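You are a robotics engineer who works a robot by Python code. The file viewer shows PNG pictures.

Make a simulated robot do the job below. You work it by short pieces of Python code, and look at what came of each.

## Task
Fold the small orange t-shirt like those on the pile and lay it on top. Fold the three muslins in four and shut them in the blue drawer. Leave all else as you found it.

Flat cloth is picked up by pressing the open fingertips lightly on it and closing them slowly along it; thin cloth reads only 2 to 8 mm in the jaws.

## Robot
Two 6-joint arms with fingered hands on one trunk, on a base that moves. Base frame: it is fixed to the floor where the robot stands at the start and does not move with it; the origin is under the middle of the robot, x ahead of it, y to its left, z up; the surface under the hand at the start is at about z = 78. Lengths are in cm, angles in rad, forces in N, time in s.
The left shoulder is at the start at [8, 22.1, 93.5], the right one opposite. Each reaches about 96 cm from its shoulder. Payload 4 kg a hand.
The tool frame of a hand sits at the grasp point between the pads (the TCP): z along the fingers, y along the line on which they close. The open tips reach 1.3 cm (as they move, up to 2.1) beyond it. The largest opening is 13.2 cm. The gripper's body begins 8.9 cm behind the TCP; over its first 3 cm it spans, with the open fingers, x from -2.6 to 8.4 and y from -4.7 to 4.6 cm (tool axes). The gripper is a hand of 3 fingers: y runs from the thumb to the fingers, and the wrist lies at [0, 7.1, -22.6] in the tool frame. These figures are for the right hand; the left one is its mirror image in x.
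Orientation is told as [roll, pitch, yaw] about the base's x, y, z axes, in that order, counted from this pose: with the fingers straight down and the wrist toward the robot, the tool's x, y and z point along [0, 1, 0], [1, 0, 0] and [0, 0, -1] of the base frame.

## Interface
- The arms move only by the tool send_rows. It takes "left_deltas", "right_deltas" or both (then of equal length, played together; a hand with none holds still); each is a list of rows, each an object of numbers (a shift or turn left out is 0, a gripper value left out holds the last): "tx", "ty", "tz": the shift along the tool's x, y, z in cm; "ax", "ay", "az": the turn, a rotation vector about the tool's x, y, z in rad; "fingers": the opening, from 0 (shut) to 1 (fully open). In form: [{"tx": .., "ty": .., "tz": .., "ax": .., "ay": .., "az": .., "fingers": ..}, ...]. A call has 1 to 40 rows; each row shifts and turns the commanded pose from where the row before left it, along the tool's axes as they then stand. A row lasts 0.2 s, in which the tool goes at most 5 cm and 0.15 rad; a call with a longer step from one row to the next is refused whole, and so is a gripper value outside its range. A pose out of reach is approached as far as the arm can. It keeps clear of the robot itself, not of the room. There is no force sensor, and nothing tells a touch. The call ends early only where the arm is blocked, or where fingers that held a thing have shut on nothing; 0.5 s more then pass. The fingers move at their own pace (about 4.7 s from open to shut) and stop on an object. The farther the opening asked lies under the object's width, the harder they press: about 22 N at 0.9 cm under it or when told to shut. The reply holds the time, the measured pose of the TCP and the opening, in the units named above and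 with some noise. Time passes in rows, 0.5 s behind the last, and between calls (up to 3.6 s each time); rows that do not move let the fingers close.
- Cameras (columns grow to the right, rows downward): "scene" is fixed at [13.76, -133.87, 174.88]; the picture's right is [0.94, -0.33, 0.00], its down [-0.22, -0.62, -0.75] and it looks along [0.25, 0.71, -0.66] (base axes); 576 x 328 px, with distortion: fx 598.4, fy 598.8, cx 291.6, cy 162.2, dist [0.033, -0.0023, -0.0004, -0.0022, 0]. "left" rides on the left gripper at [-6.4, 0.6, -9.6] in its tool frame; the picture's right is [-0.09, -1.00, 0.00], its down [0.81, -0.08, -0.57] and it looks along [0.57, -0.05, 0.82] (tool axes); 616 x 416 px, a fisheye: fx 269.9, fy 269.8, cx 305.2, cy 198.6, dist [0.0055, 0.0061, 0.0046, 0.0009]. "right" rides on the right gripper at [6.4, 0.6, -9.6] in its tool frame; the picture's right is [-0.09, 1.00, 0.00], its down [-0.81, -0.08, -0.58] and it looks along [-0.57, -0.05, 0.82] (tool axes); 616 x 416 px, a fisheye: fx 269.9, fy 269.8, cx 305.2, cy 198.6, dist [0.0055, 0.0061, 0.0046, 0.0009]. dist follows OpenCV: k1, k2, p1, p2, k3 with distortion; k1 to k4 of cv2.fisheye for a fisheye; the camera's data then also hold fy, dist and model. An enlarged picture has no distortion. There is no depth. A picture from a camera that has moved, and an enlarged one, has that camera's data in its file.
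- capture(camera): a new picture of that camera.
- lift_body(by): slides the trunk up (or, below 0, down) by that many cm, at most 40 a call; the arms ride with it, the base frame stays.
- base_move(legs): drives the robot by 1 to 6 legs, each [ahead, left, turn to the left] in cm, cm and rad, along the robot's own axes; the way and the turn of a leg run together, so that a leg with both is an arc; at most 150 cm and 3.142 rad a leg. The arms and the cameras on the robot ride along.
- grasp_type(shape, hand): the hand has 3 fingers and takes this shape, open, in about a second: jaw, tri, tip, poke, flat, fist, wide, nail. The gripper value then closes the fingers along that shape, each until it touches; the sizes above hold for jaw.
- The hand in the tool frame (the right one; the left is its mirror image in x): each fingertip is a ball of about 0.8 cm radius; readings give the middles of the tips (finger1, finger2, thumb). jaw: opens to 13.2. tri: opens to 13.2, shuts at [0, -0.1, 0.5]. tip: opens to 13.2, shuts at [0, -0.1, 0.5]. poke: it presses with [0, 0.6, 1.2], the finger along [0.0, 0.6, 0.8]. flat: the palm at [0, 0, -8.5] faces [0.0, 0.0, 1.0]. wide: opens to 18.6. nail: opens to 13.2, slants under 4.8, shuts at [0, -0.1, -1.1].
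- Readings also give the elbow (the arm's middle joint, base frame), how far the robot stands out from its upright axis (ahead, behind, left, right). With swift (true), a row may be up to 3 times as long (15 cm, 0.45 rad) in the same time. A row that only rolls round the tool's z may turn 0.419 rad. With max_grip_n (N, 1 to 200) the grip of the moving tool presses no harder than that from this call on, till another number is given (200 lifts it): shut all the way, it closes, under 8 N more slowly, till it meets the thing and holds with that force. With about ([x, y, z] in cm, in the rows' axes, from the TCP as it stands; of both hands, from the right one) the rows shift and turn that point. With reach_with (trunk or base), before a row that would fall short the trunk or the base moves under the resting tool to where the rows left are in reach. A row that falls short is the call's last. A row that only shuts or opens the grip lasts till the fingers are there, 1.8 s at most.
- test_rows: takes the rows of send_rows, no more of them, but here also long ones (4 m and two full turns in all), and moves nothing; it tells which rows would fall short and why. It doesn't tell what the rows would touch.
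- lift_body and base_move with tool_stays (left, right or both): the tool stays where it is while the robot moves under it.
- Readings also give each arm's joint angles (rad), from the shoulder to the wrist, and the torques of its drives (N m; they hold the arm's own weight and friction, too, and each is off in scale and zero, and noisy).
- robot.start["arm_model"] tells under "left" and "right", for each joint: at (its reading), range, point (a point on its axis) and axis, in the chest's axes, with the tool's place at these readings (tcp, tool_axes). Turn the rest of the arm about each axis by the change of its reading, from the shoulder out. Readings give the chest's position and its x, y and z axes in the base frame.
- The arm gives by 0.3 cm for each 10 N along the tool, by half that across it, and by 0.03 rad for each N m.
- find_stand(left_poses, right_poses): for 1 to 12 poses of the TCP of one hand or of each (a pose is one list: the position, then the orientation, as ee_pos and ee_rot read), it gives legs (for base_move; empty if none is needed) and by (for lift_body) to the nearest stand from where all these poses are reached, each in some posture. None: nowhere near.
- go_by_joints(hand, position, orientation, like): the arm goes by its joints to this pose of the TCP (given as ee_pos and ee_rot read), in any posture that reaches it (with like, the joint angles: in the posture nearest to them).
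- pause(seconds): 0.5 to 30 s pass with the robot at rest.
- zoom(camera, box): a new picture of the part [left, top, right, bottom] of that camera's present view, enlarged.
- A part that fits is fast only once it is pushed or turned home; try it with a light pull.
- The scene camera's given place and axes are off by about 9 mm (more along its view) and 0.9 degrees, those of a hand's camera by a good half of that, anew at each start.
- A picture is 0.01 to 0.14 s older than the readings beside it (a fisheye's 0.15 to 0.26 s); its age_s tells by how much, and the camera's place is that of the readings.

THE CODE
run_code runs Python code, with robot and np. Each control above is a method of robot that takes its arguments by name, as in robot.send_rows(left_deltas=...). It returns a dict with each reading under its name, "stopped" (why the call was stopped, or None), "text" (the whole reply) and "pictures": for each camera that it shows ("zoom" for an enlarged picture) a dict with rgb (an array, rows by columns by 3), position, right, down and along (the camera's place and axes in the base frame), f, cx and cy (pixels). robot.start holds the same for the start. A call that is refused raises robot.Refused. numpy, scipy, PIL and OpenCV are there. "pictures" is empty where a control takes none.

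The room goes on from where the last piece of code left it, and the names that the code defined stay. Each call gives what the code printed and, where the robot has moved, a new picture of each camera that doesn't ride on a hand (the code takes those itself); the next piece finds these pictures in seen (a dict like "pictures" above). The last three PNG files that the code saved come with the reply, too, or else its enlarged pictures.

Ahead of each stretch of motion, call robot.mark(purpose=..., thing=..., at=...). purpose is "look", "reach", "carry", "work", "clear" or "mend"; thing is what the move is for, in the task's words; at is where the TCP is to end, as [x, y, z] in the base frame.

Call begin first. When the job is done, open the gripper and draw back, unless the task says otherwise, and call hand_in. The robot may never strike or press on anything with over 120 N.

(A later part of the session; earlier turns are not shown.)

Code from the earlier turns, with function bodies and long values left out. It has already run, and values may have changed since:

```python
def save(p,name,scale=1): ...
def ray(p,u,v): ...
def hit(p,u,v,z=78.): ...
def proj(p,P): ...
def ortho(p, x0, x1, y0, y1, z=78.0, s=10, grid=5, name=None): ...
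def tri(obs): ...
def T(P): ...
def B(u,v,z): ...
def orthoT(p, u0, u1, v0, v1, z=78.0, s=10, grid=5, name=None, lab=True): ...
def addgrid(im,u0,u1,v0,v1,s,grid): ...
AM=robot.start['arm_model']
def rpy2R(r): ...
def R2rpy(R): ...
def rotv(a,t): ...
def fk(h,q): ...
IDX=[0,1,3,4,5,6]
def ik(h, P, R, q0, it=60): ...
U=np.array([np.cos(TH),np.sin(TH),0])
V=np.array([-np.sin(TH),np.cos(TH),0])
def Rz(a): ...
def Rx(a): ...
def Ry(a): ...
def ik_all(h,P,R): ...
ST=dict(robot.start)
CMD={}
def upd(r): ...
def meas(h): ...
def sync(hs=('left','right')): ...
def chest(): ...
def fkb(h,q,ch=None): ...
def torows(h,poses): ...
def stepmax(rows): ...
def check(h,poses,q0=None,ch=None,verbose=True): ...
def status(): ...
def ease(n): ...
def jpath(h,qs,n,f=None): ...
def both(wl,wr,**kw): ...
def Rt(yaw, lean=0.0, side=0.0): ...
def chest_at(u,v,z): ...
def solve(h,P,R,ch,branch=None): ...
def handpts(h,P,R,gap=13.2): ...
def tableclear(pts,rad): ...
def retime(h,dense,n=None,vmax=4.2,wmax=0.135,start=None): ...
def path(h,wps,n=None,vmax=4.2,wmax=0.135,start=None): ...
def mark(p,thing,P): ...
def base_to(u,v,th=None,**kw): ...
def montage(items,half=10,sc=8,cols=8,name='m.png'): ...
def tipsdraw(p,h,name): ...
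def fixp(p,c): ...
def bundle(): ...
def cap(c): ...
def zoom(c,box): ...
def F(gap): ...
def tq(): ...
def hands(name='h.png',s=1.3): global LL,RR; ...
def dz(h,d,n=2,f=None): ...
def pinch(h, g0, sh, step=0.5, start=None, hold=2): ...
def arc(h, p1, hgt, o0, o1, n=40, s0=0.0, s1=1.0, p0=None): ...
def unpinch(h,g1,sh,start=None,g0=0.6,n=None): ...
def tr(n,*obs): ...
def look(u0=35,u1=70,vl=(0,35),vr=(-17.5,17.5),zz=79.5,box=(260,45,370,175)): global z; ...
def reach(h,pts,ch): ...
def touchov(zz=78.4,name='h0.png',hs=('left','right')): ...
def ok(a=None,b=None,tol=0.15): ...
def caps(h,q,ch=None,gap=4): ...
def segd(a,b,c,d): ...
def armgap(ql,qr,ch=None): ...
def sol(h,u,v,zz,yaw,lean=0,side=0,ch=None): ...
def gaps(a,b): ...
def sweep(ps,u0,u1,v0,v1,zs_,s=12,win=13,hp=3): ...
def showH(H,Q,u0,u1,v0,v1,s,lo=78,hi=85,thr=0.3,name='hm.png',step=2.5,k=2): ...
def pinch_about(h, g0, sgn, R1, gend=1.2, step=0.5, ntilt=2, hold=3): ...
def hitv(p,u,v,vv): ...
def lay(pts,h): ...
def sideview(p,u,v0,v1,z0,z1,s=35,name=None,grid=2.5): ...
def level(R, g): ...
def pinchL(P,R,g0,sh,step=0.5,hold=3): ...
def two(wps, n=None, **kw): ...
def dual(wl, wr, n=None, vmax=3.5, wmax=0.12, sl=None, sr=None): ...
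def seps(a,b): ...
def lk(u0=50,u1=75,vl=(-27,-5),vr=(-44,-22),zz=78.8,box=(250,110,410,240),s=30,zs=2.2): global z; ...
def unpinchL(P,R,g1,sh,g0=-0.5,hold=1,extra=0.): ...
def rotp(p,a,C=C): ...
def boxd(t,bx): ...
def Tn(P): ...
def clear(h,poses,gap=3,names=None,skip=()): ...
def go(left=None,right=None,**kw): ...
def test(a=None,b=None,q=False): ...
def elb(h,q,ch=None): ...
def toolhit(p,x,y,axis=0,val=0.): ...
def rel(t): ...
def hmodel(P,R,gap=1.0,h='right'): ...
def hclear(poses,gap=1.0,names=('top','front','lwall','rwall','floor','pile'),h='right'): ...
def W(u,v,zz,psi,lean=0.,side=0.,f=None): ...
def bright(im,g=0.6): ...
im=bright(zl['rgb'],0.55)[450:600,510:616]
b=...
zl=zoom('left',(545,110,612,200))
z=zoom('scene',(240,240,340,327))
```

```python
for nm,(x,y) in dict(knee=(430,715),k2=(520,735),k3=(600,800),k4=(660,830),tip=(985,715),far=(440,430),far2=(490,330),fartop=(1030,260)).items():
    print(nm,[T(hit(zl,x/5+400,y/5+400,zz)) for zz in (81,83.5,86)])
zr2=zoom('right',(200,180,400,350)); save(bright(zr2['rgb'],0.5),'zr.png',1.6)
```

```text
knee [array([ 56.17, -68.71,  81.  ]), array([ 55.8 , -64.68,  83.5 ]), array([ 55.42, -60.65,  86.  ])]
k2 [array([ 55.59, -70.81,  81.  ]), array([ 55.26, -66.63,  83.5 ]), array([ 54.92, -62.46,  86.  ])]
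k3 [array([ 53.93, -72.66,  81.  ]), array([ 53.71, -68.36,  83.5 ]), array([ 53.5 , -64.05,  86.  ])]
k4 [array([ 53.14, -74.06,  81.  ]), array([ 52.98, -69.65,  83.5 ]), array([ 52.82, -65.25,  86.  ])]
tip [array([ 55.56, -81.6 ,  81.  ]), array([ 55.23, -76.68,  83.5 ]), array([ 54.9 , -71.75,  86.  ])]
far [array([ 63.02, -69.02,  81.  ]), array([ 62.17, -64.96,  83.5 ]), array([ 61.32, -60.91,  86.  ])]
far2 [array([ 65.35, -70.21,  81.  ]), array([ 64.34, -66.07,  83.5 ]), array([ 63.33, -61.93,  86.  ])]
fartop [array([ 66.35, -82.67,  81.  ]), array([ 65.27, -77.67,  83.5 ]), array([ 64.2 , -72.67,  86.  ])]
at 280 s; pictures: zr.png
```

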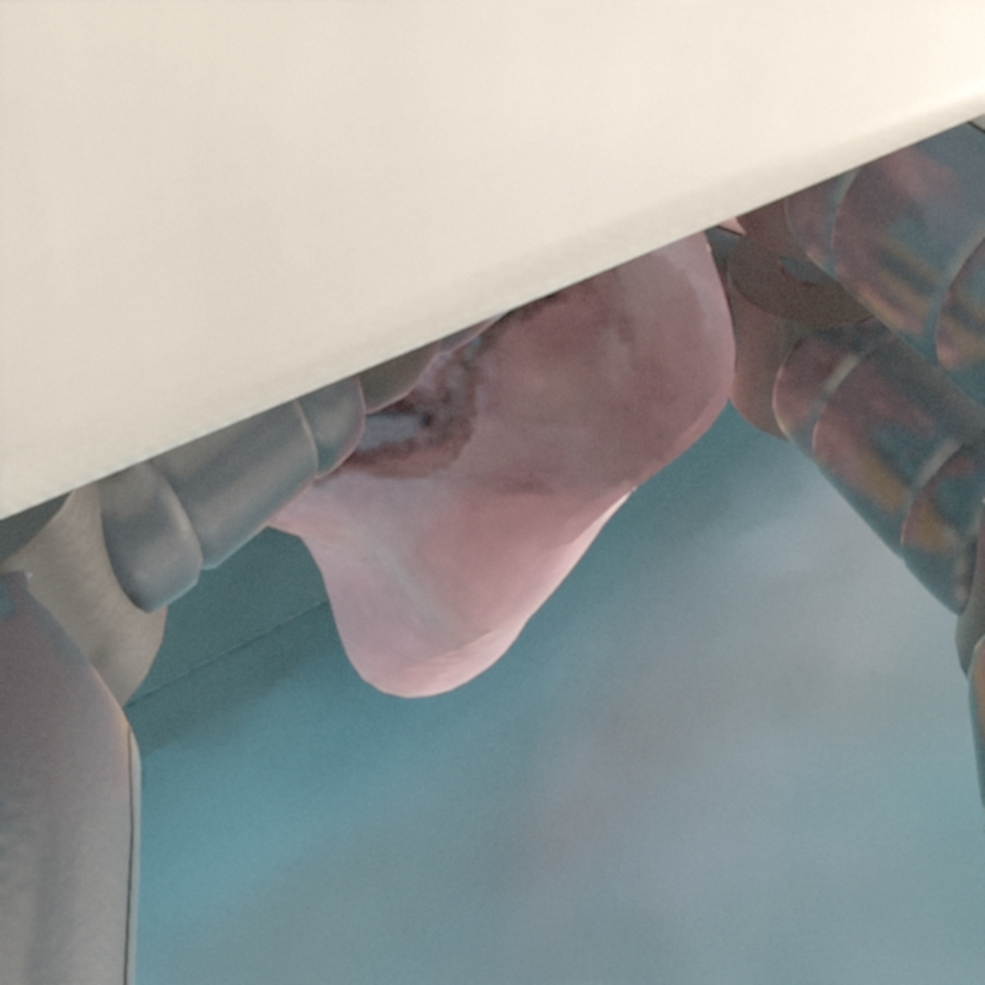

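```python
a=path('left',[(B(55,-30,101),Rt(1.5,0.6,-0.7),F(4.5))])
print(gaps(a,[CMD['right']+(None,)]*len(a)),clear('left',a))
mark('look','pink muslin',a[-1][0])
if ok(a) and test(a): go(left=a); status()
LL=cap('left'); c=proj(LL,B(59,-71,82.5))[0]; print(c)
zl=zoom('left',(c[0]-50,c[1]-50,c[0]+50,c[1]+50)); save(bright(zl['rgb'],0.65),'zl.png',1.8); save(LL,'l.png',1.3)
```

```text
(22.0, 7, 2) {'pile': (14.8, 7, 6), 'case': (19.9, 7, 8), 'front': (19.0, 7, 8), 'table': (19.5, 7, 6), 'lwall': (20.9, 7, 8), 'rwall': (57.5, 7, 8), 'top': (19.9, 7, 8), 'floor': (26.3, 7, 6)}
left maxerr 0.01 margins [1.72 0.9  0.39 1.38 0.45 1.72] dq 0.14 elbow zmin 115.5 qend [-0.15 -0.17  0.    1.72  1.48 -1.01  1.1 ]
left T [ 55.07 -30.   101.11] err [0.07 0.   0.11] rot err 0.003 gap 4.54 q [-0.15 -0.17  0.    1.73  1.48 -1.01  1.1 ]
right T [ 60.29 -69.41  85.01] err [-0.11  0.09  0.01] rot err 0.005 gap 0.7 q [ 0.23  0.21  0.    1.17  0.13 -1.22  1.16]
t 282.5 chest [  3.7  -29.89 153.06] stopped None
[399.255 174.687]
at 283 s; pictures: scene, zl.png, l.png
```

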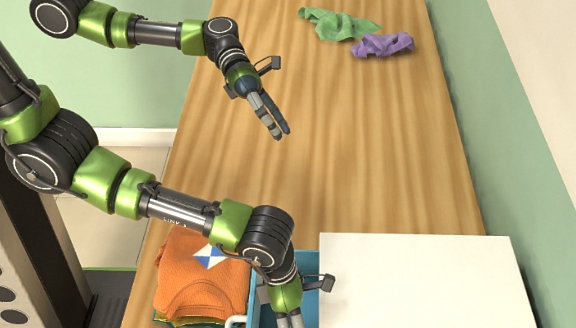

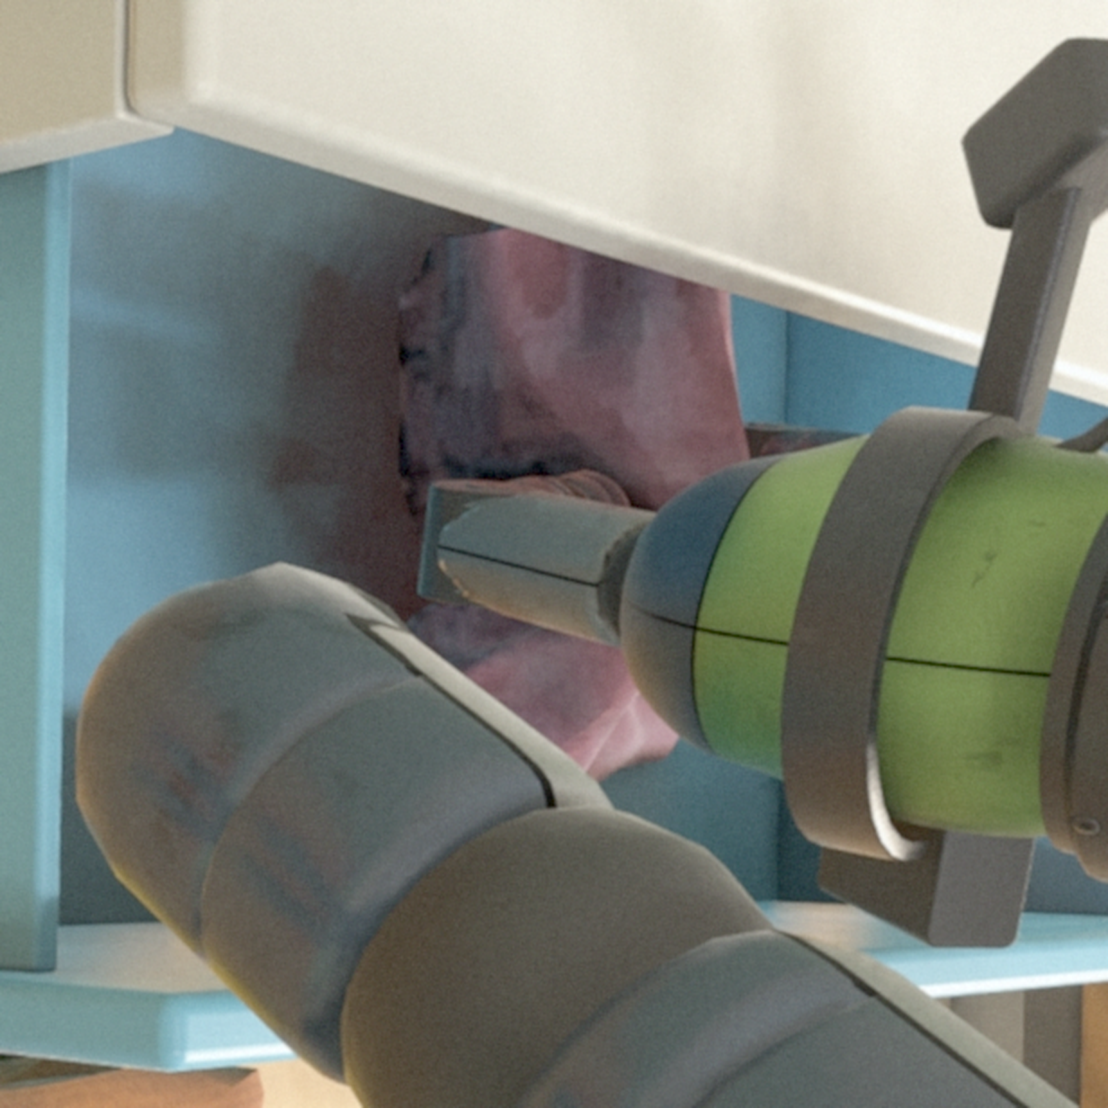

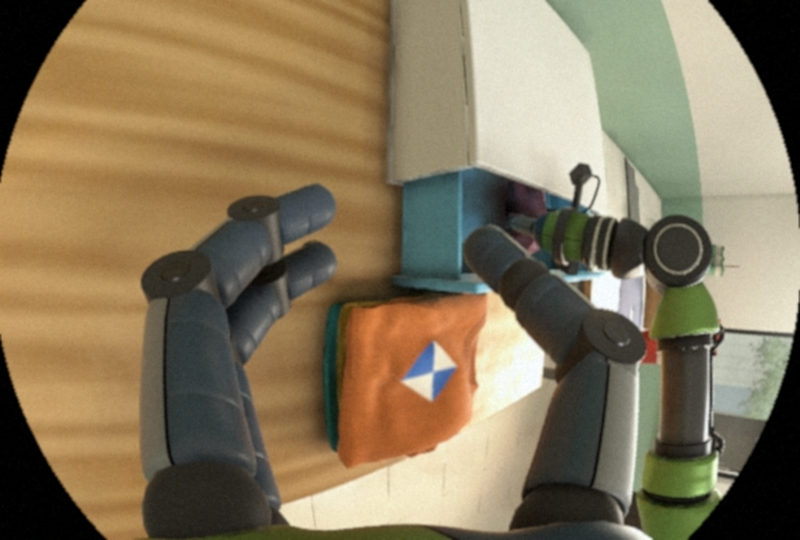

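```python
go(left=[CMD['left']+(F(1.3),)]); 
LL=cap('left')
zl=zoom('left',(c[0]-36,c[1]-36,c[0]+36,c[1]+36)); save(bright(zl['rgb'],0.6),'zl.png',1.8)
for side in (-0.2,-0.4,-0.6,-0.8):
    best=[]
    for lean in np.arange(0.2,0.8,0.05):
        for u in np.arange(59.5,65,0.25):
            for zz in np.arange(81.8,87,0.2):
                r=hclear([W(u,-70,zz,0,lean,side)],names=('top','front'))
                if min(v[0] for v in r.values())>=0.6: best.append((round(zz,1),round(u,2),round(lean,2))); break
    print(side,sorted(best)[:5])
```

```text
-0.2 [(np.float64(81.8), np.float64(62.75), np.float64(0.45)), (np.float64(81.8), np.float64(63.0), np.float64(0.45)), (np.float64(81.8), np.float64(63.25), np.float64(0.45)), (np.float64(81.8), np.float64(63.25), np.float64(0.5)), (np.float64(81.8), np.float64(63.5), np.float64(0.45))]
-0.4 [(np.float64(82.6), np.float64(62.75), np.float64(0.45)), (np.float64(82.6), np.float64(63.25), np.float64(0.5)), (np.float64(82.8), np.float64(61.25), np.float64(0.35)), (np.float64(82.8), np.float64(61.5), np.float64(0.35)), (np.float64(82.8), np.float64(61.75), np.float64(0.35))]
-0.6 [(np.float64(84.0), np.float64(61.25), np.float64(0.35)), (np.float64(84.0), np.float64(61.5), np.float64(0.35)), (np.float64(84.0), np.float64(61.75), np.float64(0.35)), (np.float64(84.0), np.float64(62.0), np.float64(0.4)), (np.float64(84.2), np.float64(60.75), np.float64(0.3))]
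-0.8 [(np.float64(85.6), np.float64(61.25), np.float64(0.35)), (np.float64(85.8), np.float64(60.0), np.float64(0.25)), (np.float64(85.8), np.float64(60.25), np.float64(0.25)), (np.float64(85.8), np.float64(60.5), np.float64(0.25)), (np.float64(85.8), np.float64(60.75), np.float64(0.25))]
at 284 s; pictures: scene, zl.png
```

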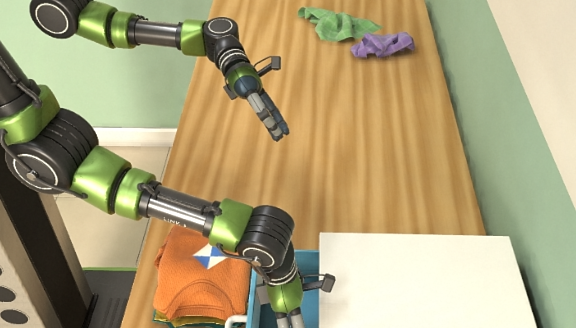

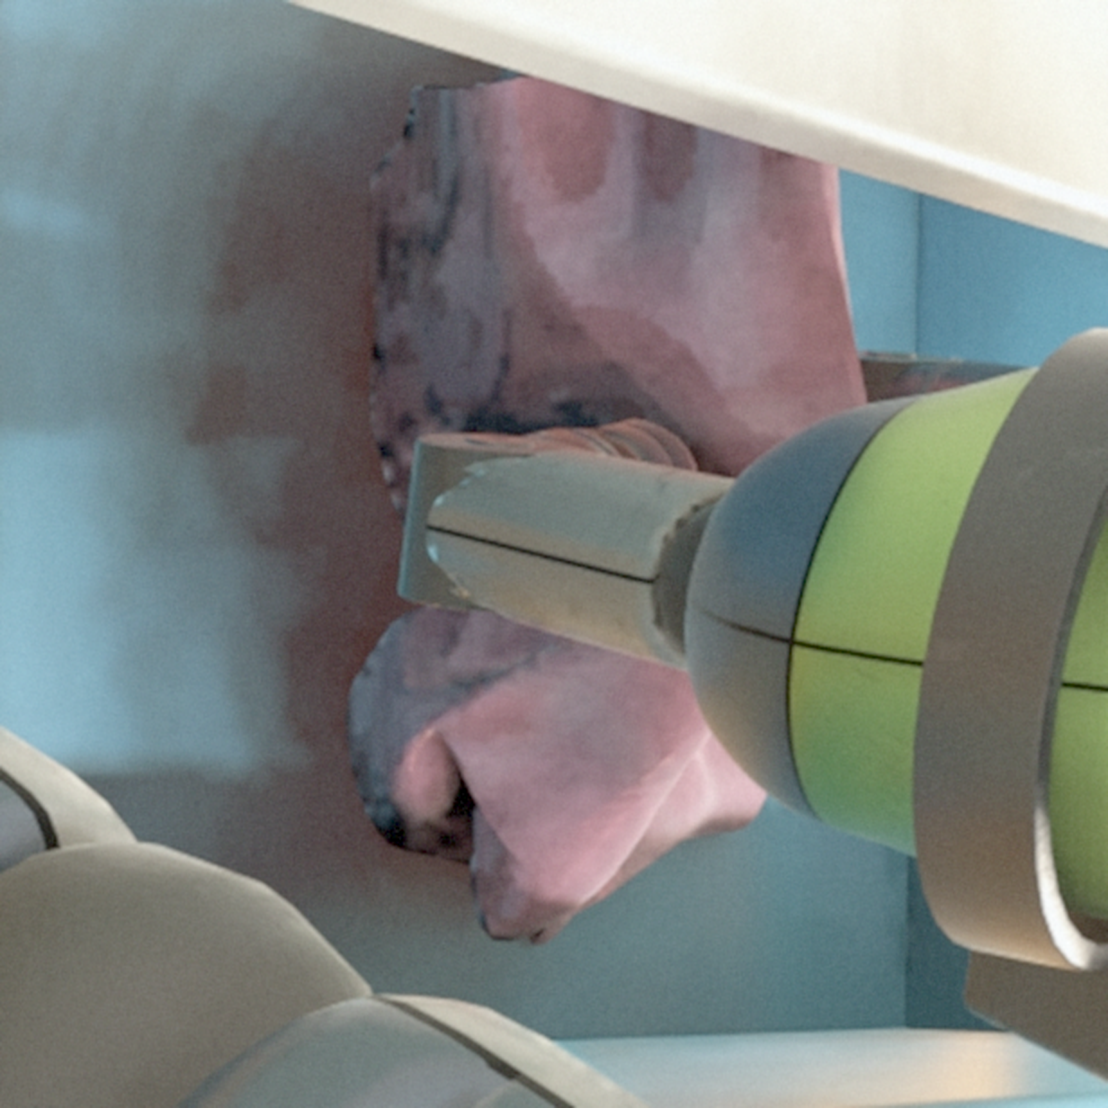

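```python
b=path('right',[W(61.0,-68.6,84.1,0,0.31,-0.54),W(61.6,-67.8,83.1,0,0.37,-0.43)],vmax=1.0,wmax=0.06)
print(hclear(b))
if ok(b=b) and test(b=b): go(right=b); status()
LL=cap('left')
zl=zoom('left',(c[0]-36,c[1]-36,c[0]+36,c[1]+36)); save(bright(zl['rgb'],0.6),'zl.png',1.8)
```

```text
{'top': (0.8, 5, 41), 'front': (0.9, 3, 52), 'lwall': (9.3, 2, 30), 'rwall': (16.9, 0, 10), 'floor': (0.7, 5, 20), 'pile': (4.8, 5, 52)}
right maxerr 0.01 margins [1.56 1.37 1.06 2.46 0.8  1.86] dq 0.06 elbow zmin 117.2 qend [ 0.31  0.22  0.    1.1   0.4  -1.16  0.93]
left T [ 55.07 -30.05 101.05] err [ 0.07 -0.05  0.05] rot err 0.003 gap 1.38 q [-0.15 -0.17  0.    1.72  1.48 -1.01  1.1 ]
right T [ 61.55 -67.76  83.16] err [-0.05  0.04  0.06] rot err 0.007 gap 0.7 q [ 0.31  0.21  0.    1.12  0.4  -1.16  0.93]
t 286.0 chest [  3.69 -29.9  153.06] stopped None
at 286 s; pictures: scene, zl.png
```

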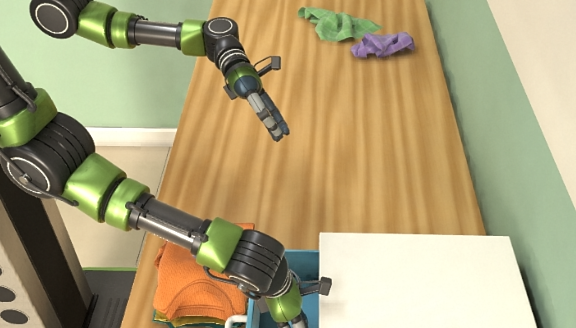

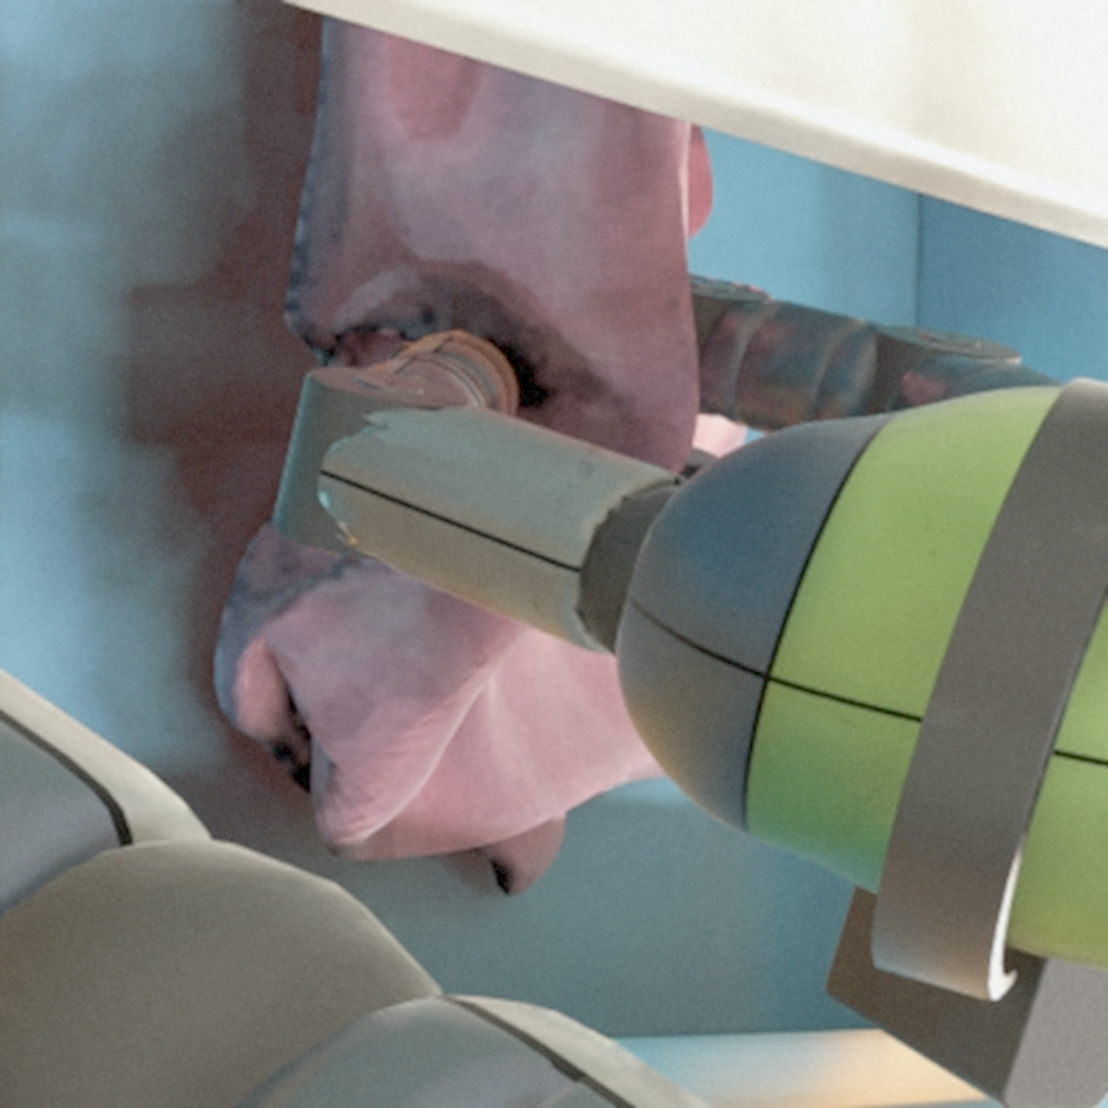

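```python
for nm,(x,y),zs in [('lower corner',(510,890),(80.6,81.2)),('lower c2',(563,820),(80.6,81.2)),('knee',(215,660),(81,82)),('near top',(335,850),(82,83,84)),('upper near edge',(660,778),(81,82)),('far knee',(287,315),(81,82)),('far knee2',(322,20),(81,82)),('upper end mid',(745,435),(81,82)),('far',(710,190),(81,83))]:
    print(nm,[T(hit(zl,x/1.8,y/1.8,zz)) for zz in zs])
hands('h0.png')
```

```text
lower corner [array([ 54.22, -74.05,  80.6 ]), array([ 54.23, -72.99,  81.2 ])]
lower c2 [array([ 55.32, -75.67,  80.6 ]), array([ 55.31, -74.57,  81.2 ])]
knee [array([ 57.54, -65.42,  81.  ]), array([ 57.45, -63.92,  82.  ])]
near top [array([ 54.87, -66.86,  82.  ]), array([ 54.87, -65.25,  83.  ]), array([ 54.88, -63.65,  84.  ])]
upper near edge [array([ 56.  , -78.02,  81.  ]), array([ 55.97, -76.09,  82.  ])]
far knee [array([ 62.53, -67.2 ,  81.  ]), array([ 62.27, -65.64,  82.  ])]
far knee2 [array([ 66.87, -68.09,  81.  ]), array([ 66.46, -66.5 ,  82.  ])]
upper end mid [array([ 61.81, -80.88,  81.  ]), array([ 61.57, -78.85,  82.  ])]
far [array([ 65.77, -79.65,  81.  ]), array([ 65.03, -75.67,  83.  ])]
at 286 s; pictures: h0.png
```

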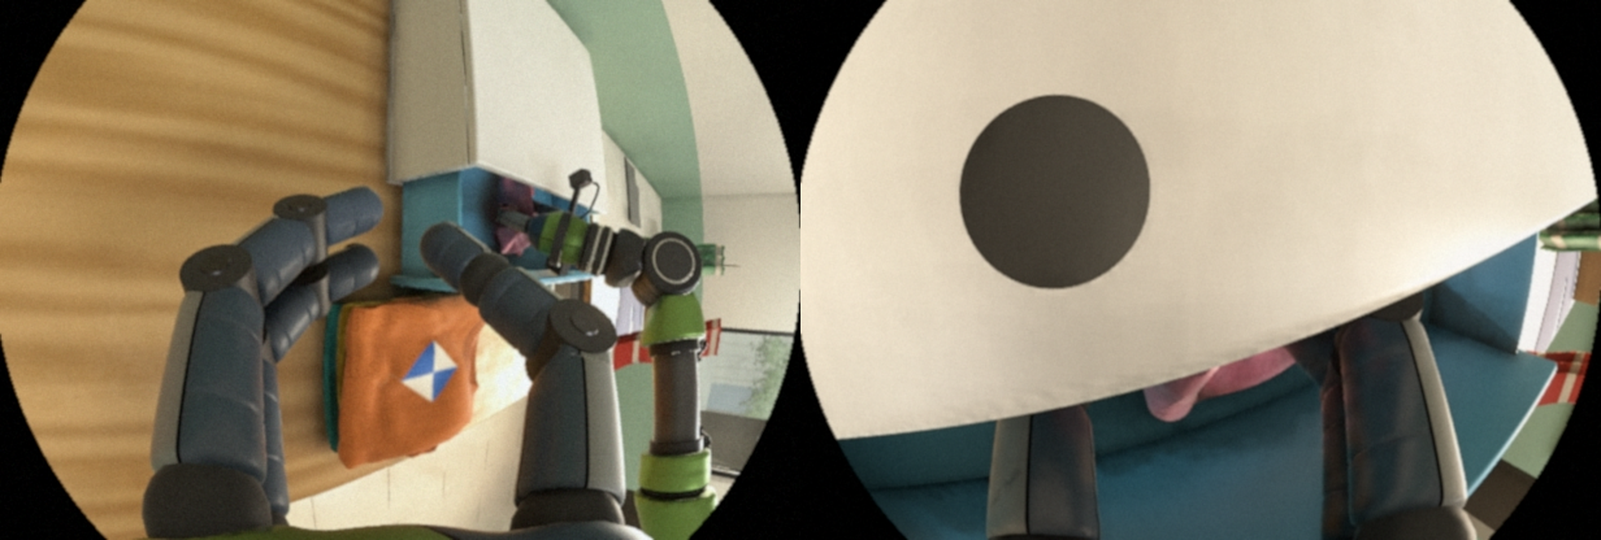

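```python
b=path('right',[W(61.0,-68.0,85.0,0,0.28,-0.52),W(60.2,-68.8,88.3,0,0.1,-0.55),W(59.9,-69.8,91.0,0,-0.03,-0.55)],vmax=1.6,wmax=0.08)
print(hclear(b))
mark('mend','pink muslin',b[-1][0])
if ok(b=b) and test(b=b): go(right=b); status()
def lz(P=(59,-71,84),r=42,name='zl.png',g=0.6):
    global LL,zl
    LL=cap('left'); c=proj(LL,B(*P))[0]
    zl=zoom('left',(c[0]-r,c[1]-r,c[0]+r,c[1]+r)); save(bright(zl['rgb'],g),name,1.8)
lz(); hands('h0.png')
```

```text
{'top': (0.7, 3, 2), 'front': (0.9, 0, 52), 'lwall': (9.3, 1, 30), 'rwall': (16.8, 7, 0), 'floor': (1.0, 0, 20), 'pile': (5.1, 0, 52)}
right maxerr 0.01 margins [1.56 1.37 1.07 2.48 0.42 1.66] dq 0.09 elbow zmin 117.3 qend [ 0.24  0.36  0.    1.17  0.14 -1.58  1.34]
left T [ 55.05 -30.05 101.05] err [ 0.05 -0.05  0.05] rot err 0.003 gap 1.38 q [-0.15 -0.17  0.    1.72  1.48 -1.01  1.1 ]
right T [ 59.78 -69.73  91.07] err [-0.12  0.07  0.07] rot err 0.004 gap 0.68 q [ 0.24  0.34  0.    1.19  0.14 -1.6   1.35]
t 288.1 chest [  3.73 -29.9  153.06] stopped None
at 289 s; pictures: scene, zl.png, h0.png
```

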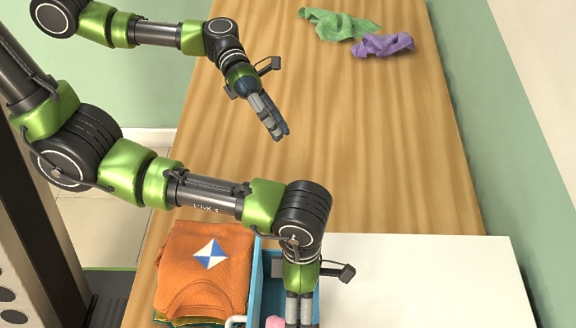

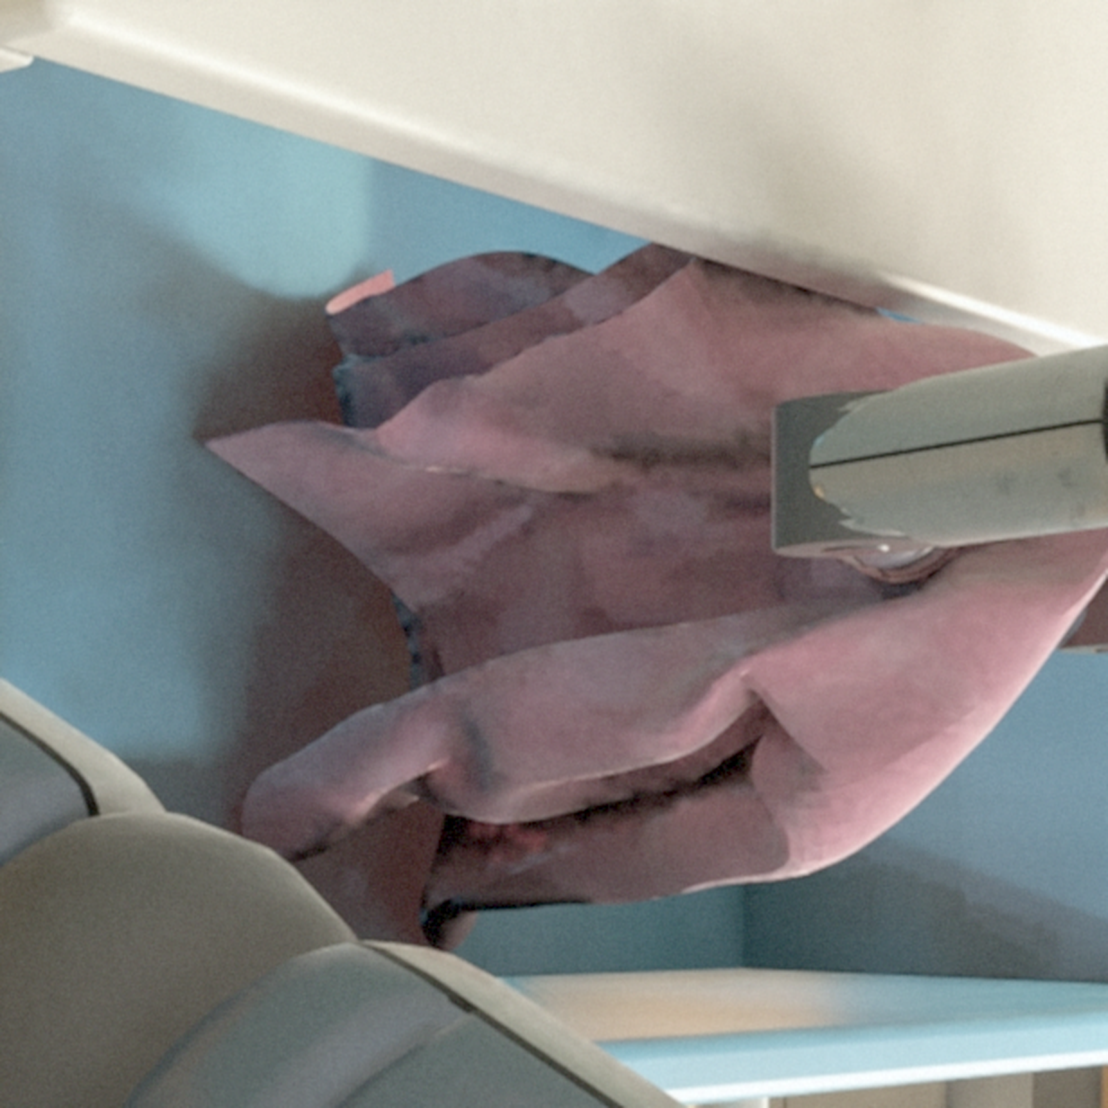

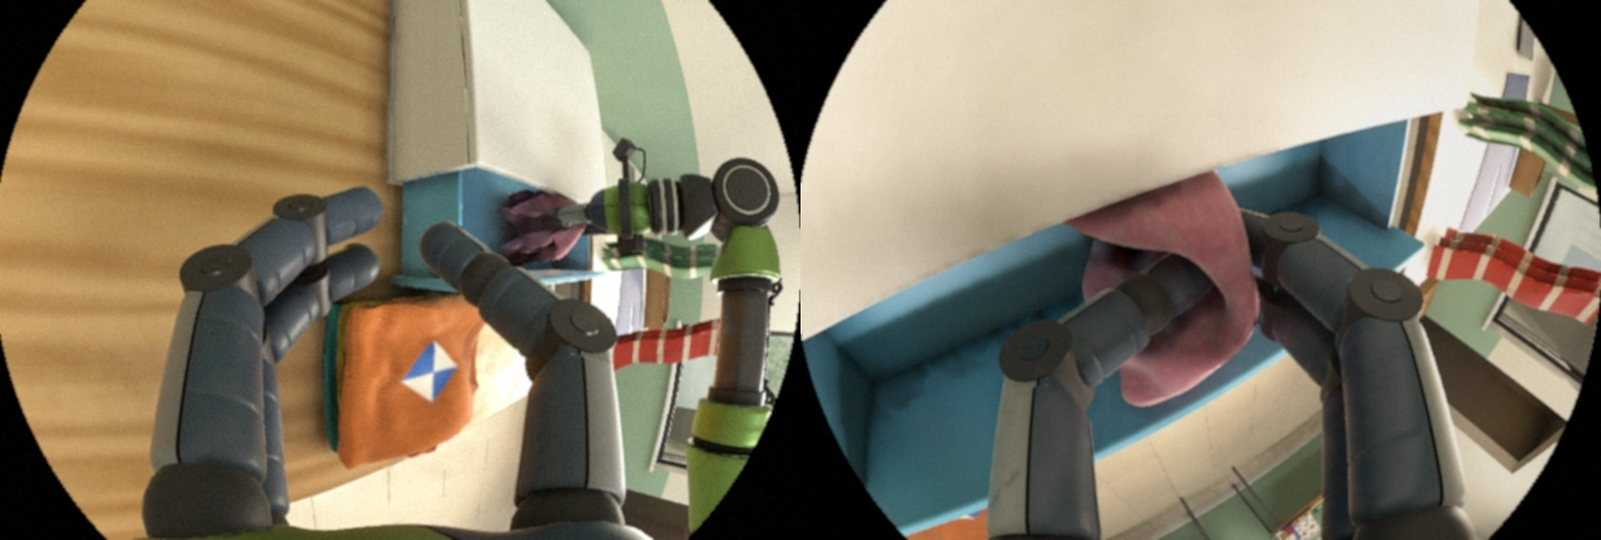

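```python
wp=[W(59.7,-67,93.3,0,0,-0.15),W(59.7,-64.5,94.0,0,0,0.3),W(59.8,-68,92.3,0,0.03,0.48),W(60,-72,89.5,0,0.1,0.52),W(60.4,-76,86,0,0.25,0.5),W(61.5,-79,83.3,0,0.37,0.42)]
def scan(wp,stands,h='right'):
    for bu,bv,cz in stands:
        ch=chest_at(bu,bv,cz); s=''; q=[0.3,0.2,0,1.8,0.6,-1.4,2.0]
        for w in wp:
            Rc=ch[1].T@w[1]; Pc=ch[1].T@(w[0]-ch[0])
            q,e=ik(h,Pc,Rc,q); rg=np.array(AM[h]['range']); mm=np.minimum(q-rg[:,0],rg[:,1]-q)[IDX]
            s+=' %.1f/%.2f(%d)/%.0f'%(e,mm.min(),mm.argmin(),elb(h,q,ch))
        print((bu,bv,cz),s)
scan(wp,((3.3,-30,153),(3.3,-30,146),(3.3,-30,140),(10,-38,153),(10,-45,153),(12,-45,146),(12,-52,153),(12,-55,141)))
print(hclear(wp),hclear(wp[-1:],4.5))
```

```text
(3.3, -30, 153)  0.0/0.23(4)/34 0.0/0.12(4)/38 1.0/0.16(4)/45 4.2/0.14(4)/45 6.4/0.21(4)/44 7.6/0.30(2)/43
(3.3, -30, 146)  0.0/0.06(4)/34 0.4/0.00(4)/37 0.6/0.00(4)/41 0.1/0.13(4)/48 2.3/0.00(2)/49 3.3/0.00(2)/48
(3.3, -30, 140)  2.3/0.00(4)/35 3.2/0.00(4)/37 3.4/0.00(4)/40 2.1/0.00(4)/43 0.0/0.05(4)/44 0.0/0.22(4)/47
(10, -38, 153)  0.0/0.21(4)/25 0.0/0.10(4)/28 0.0/0.04(4)/31 0.0/0.08(4)/35 0.0/0.20(4)/38 0.5/0.01(2)/44
(10, -45, 153)  0.0/0.28(4)/23 0.0/0.21(4)/25 0.0/0.14(4)/28 0.0/0.14(4)/30 0.0/0.23(4)/31 0.0/0.35(4)/33
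(12, -45, 146)  0.0/0.10(4)/22 0.0/0.09(4)/23 0.0/0.03(4)/25 0.0/0.02(4)/26 0.0/0.08(4)/26 0.0/0.18(4)/27
(12, -52, 153)  0.0/0.36(4)/21 0.0/0.33(4)/21 0.0/0.25(4)/23 0.0/0.23(4)/24 0.0/0.29(4)/25 0.0/0.39(4)/26
(12, -55, 141)  0.0/0.11(4)/23 0.0/0.21(4)/22 0.0/0.19(4)/22 0.0/0.17(4)/22 0.0/0.21(4)/20 0.0/0.29(4)/20
{'top': (0.5, 5, 44), 'front': (0.8, 5, 58), 'lwall': (13.3, 1, 20), 'rwall': (2.3, 5, 34), 'floor': (0.5, 5, 10), 'pile': (9.6, 1, 10)} {'top': (0.5, 0, 44), 'front': (0.8, 0, 58), 'lwall': (24.5, 0, 25), 'rwall': (1.5, 0, 5), 'floor': (-0.2, 0, 10), 'pile': (15.1, 0, 25)}
at 289 s; pictures: none, as the robot has not moved
```

```python
scan([CMD['left']],((7,-39,153),(10.5,-48,153)),h='left')
ch=chest_at(10.5,-48,153)
ql,_=ik('left',ch[1].T@(CMD['left'][0]-ch[0]),ch[1].T@CMD['left'][1],ST['left_joint angles']); qr,_=ik('right',ch[1].T@(CMD['right'][0]-ch[0]),ch[1].T@CMD['right'][1],ST['right_joint angles'])
print(ql,qr,armgap(ql,qr,ch),elb('left',ql,ch))
```

```text
(7, -39, 153)  0.0/0.69(4)/12
(10.5, -48, 153)  0.0/0.34(4)/11
[ 0.505 -0.267  0.     1.802  1.475 -1.665  1.03 ] [-0.141  0.122  0.     1.487  0.152 -1.614  1.736] (25.5, 7, 2) 10.87183418895418
at 289 s; pictures: none, as the robot has not moved
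```

```python
b=path('right',[W(59.6,-67.5,93.2,0,0,-0.3),W(59.6,-66,94.2,0,0,-0.1)],vmax=1.8,wmax=0.1)
if ok(b=b) and test(b=b): go(right=b)
base_to(10.5,-48,tool_stays='both'); status()
b=path('right',[W(59.6,-64.5,94.2,0,0,0.4)],vmax=1.8,wmax=0.1)
if ok(b=b) and test(b=b): go(right=b); status()
lz((59,-65,86),48); hands('h0.png')
```

```text
right maxerr 0.01 margins [1.49 1.5  1.15 2.29 0.19 1.66] dq 0.08 elbow zmin 119.1 qend [ 0.37  0.38  0.    1.24  0.57 -1.82  1.28]
base [ 10.62 -47.91   0.  ] hd 0.0 None
left T [ 55.26 -30.01 101.09] err [0. 0. 0.] rot err 0.000 gap 1.38 q [ 0.5  -0.28  0.    1.82  1.48 -1.66  1.03]
right T [ 59.6  -65.84  94.26] err [0. 0. 0.] rot err 0.000 gap 0.68 q [ 0.02  0.07  0.    1.66  0.6  -1.71  1.65]
t 297.1 chest [ 11.   -47.79 153.05] stopped None
right maxerr 0.01 margins [1.63 1.22 0.92 1.78 0.23 1.37] dq 0.09 elbow zmin 116.0 qend [ 0.24  0.11  0.    1.45  1.09 -1.78  1.45]
left T [ 55.25 -30.03 101.1 ] err [-0.   -0.02  0.01] rot err 0.000 gap 1.38 q [ 0.5  -0.28  0.    1.82  1.48 -1.66  1.03]
right T [ 59.58 -64.63  94.13] err [-0.02 -0.13 -0.07] rot err 0.003 gap 0.68 q [ 0.24  0.1   0.    1.46  1.08 -1.78  1.46]
t 299.6 chest [ 11.01 -47.82 153.05] stopped None
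at 300 s; pictures: scene, zl.png, h0.png
```

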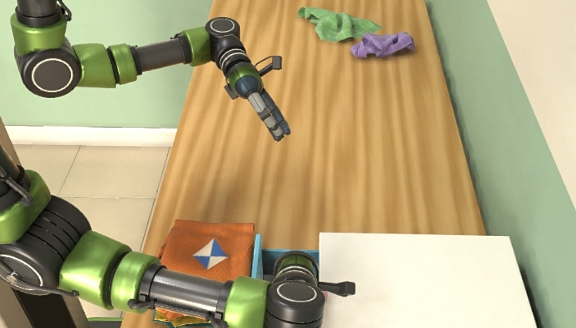

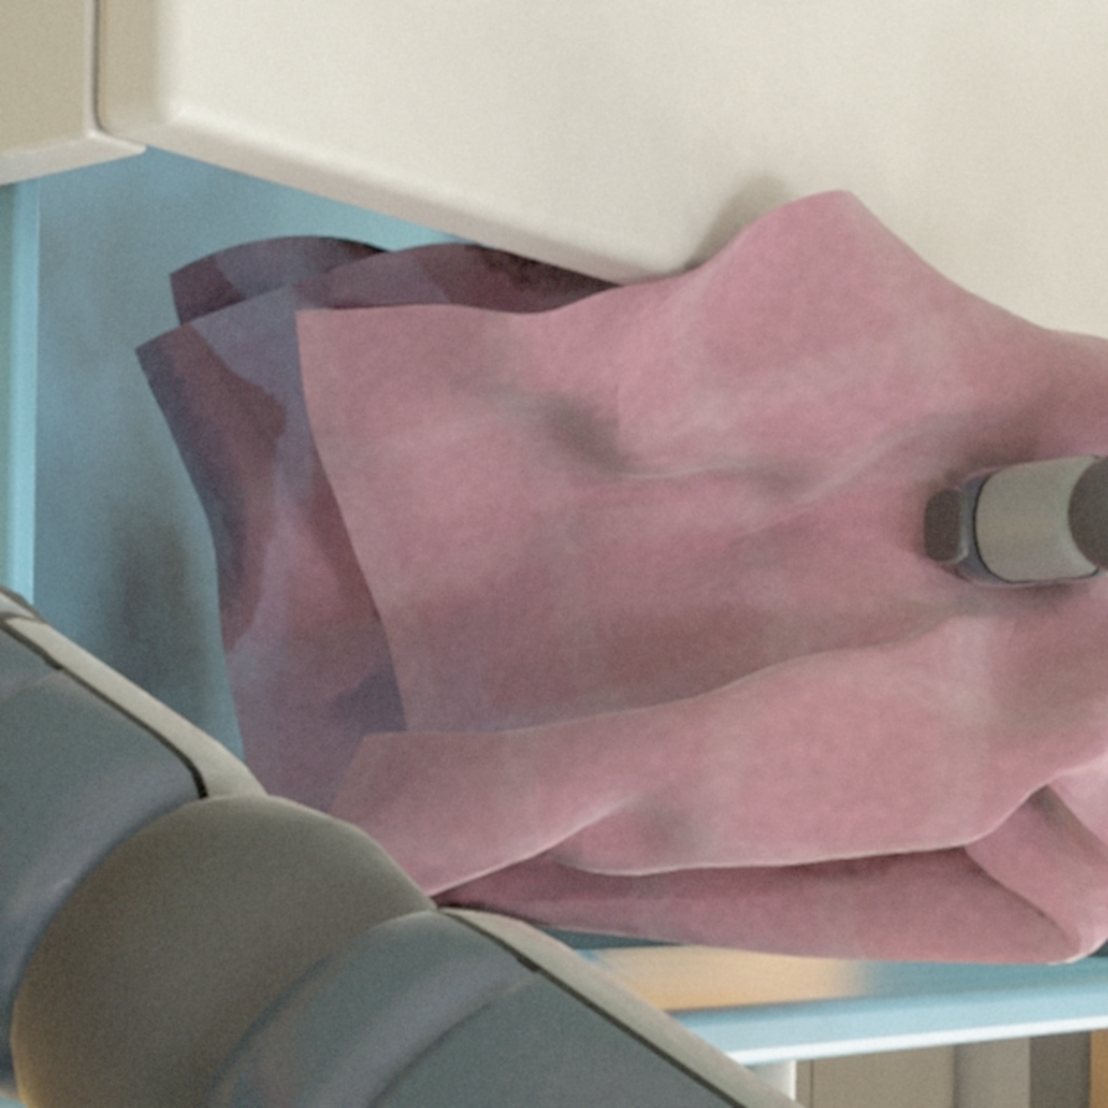

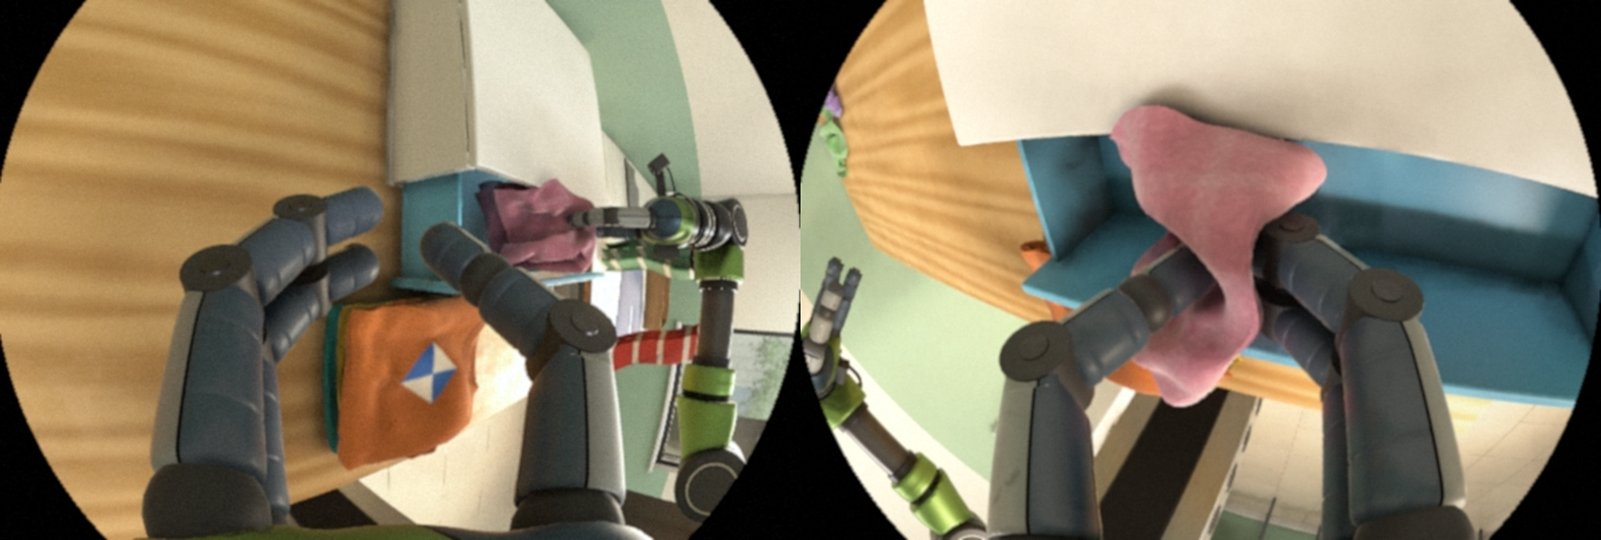

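```python
b=path('right',[W(59.4,-67,92.7,0,0.0,0.5),W(59.6,-70.3,90.5,0,0.03,0.55),W(60,-73.7,88,0,0.12,0.55)],vmax=1.7,wmax=0.08)
print(hclear(b))
mark('carry','pink muslin',B(61.4,-78.7,83.4))
if ok(b=b) and test(b=b): go(right=b); status()
lz((59,-70,84),42); hands('h0.png')
```

```text
{'top': (1.3, 5, 2), 'front': (4.7, 8, 17), 'lwall': (13.7, 0, 20), 'rwall': (7.6, 8, 6), 'floor': (5.3, 8, 10), 'pile': (9.4, 1, 10)}
right maxerr 0.01 margins [1.36 1.26 0.97 1.71 0.14 1.56] dq 0.08 elbow zmin 116.3 qend [ 0.51  0.25  0.    1.01  1.12 -1.84  1.02]
left T [ 55.25 -30.06 101.1 ] err [-0.   -0.04  0.01] rot err 0.000 gap 1.38 q [ 0.5  -0.28  0.    1.82  1.48 -1.66  1.03]
right T [ 60.01 -73.81  87.86] err [ 0.01 -0.11 -0.14] rot err 0.002 gap 0.68 q [ 0.52  0.24  0.    1.01  1.12 -1.84  1.02]
t 301.9 chest [ 11.01 -47.85 153.05] stopped None
at 302 s; pictures: scene, zl.png, h0.png
```

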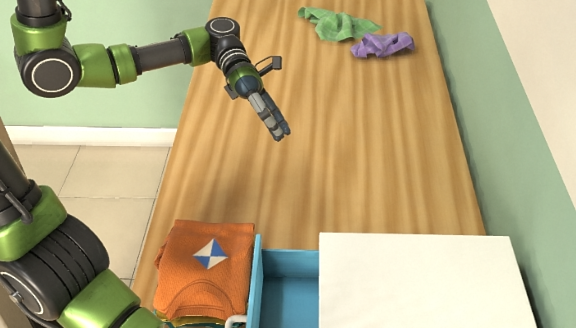

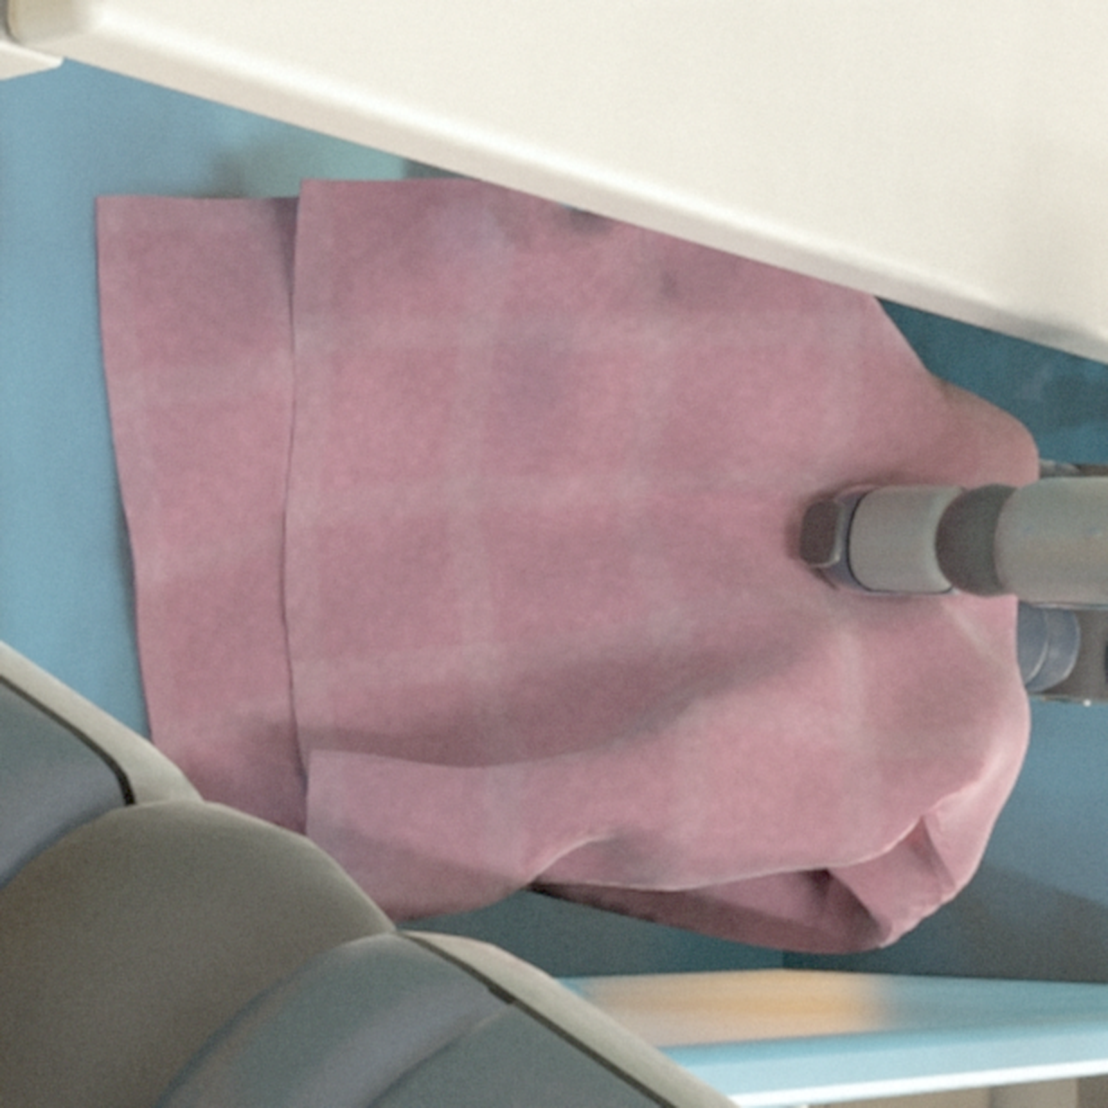

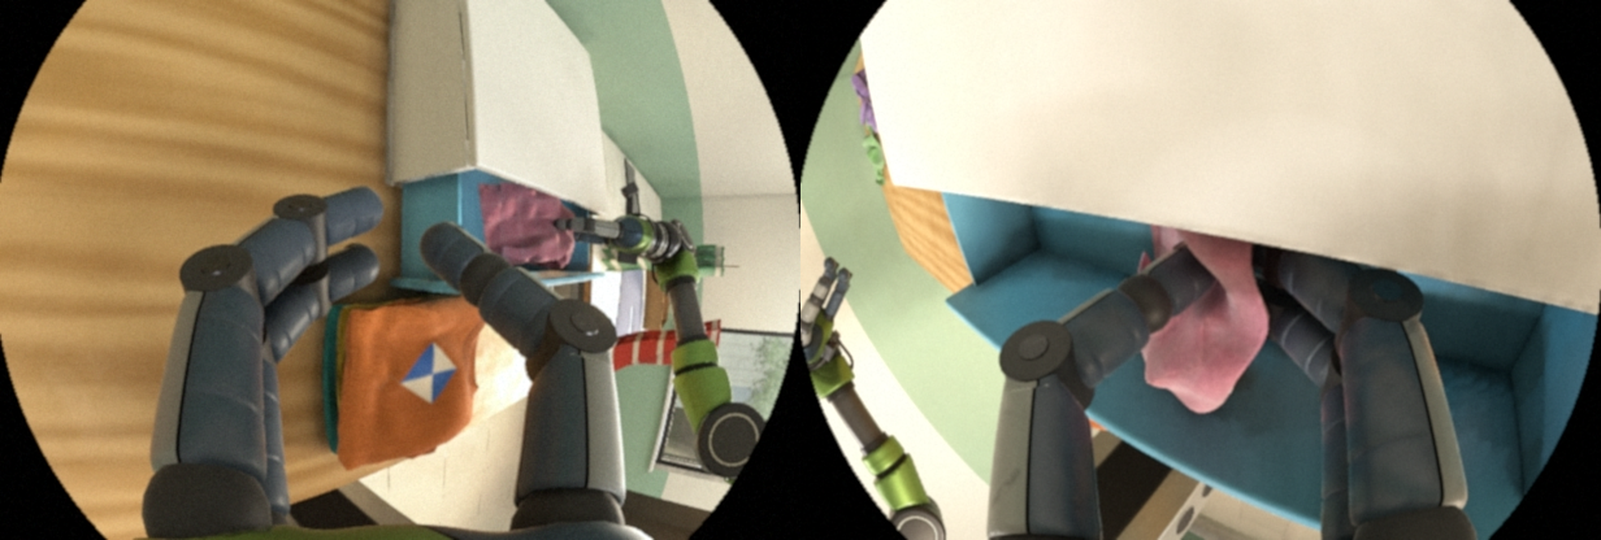

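```python
Rl=Rt(1.5,0.3,-0.7); P0,R0_=CMD['left']; cam=P0+R0_@np.array([-6.4,0.6,-9.6])
Pl=cam+V*-4+U*0.5-Rl@np.array([-6.4,0.6,-9.6]); print(T(Pl))
a=path('left',[(Pl,Rl,None)]); print(clear('left',a))
mark('look','pink muslin',Pl)
if ok(a) and test(a): go(left=a)
lz((59,-69,83),46)
```

```text
[ 52.31 -33.72 101.48]
{'pile': (12.8, 2, 6), 'case': (18.9, 2, 8), 'front': (16.2, 2, 8), 'table': (19.7, 0, 6), 'lwall': (18.5, 2, 6), 'rwall': (54.1, 2, 8), 'top': (18.8, 2, 8), 'floor': (24.0, 2, 6)}
left maxerr 0.00 margins [1.39 0.89 0.72 1.41 0.22 1.69] dq 0.12 elbow zmin 115.7 qend [ 0.39 -0.23  0.    1.84  1.42 -1.78  1.31]
at 303 s; pictures: scene, zl.png
```

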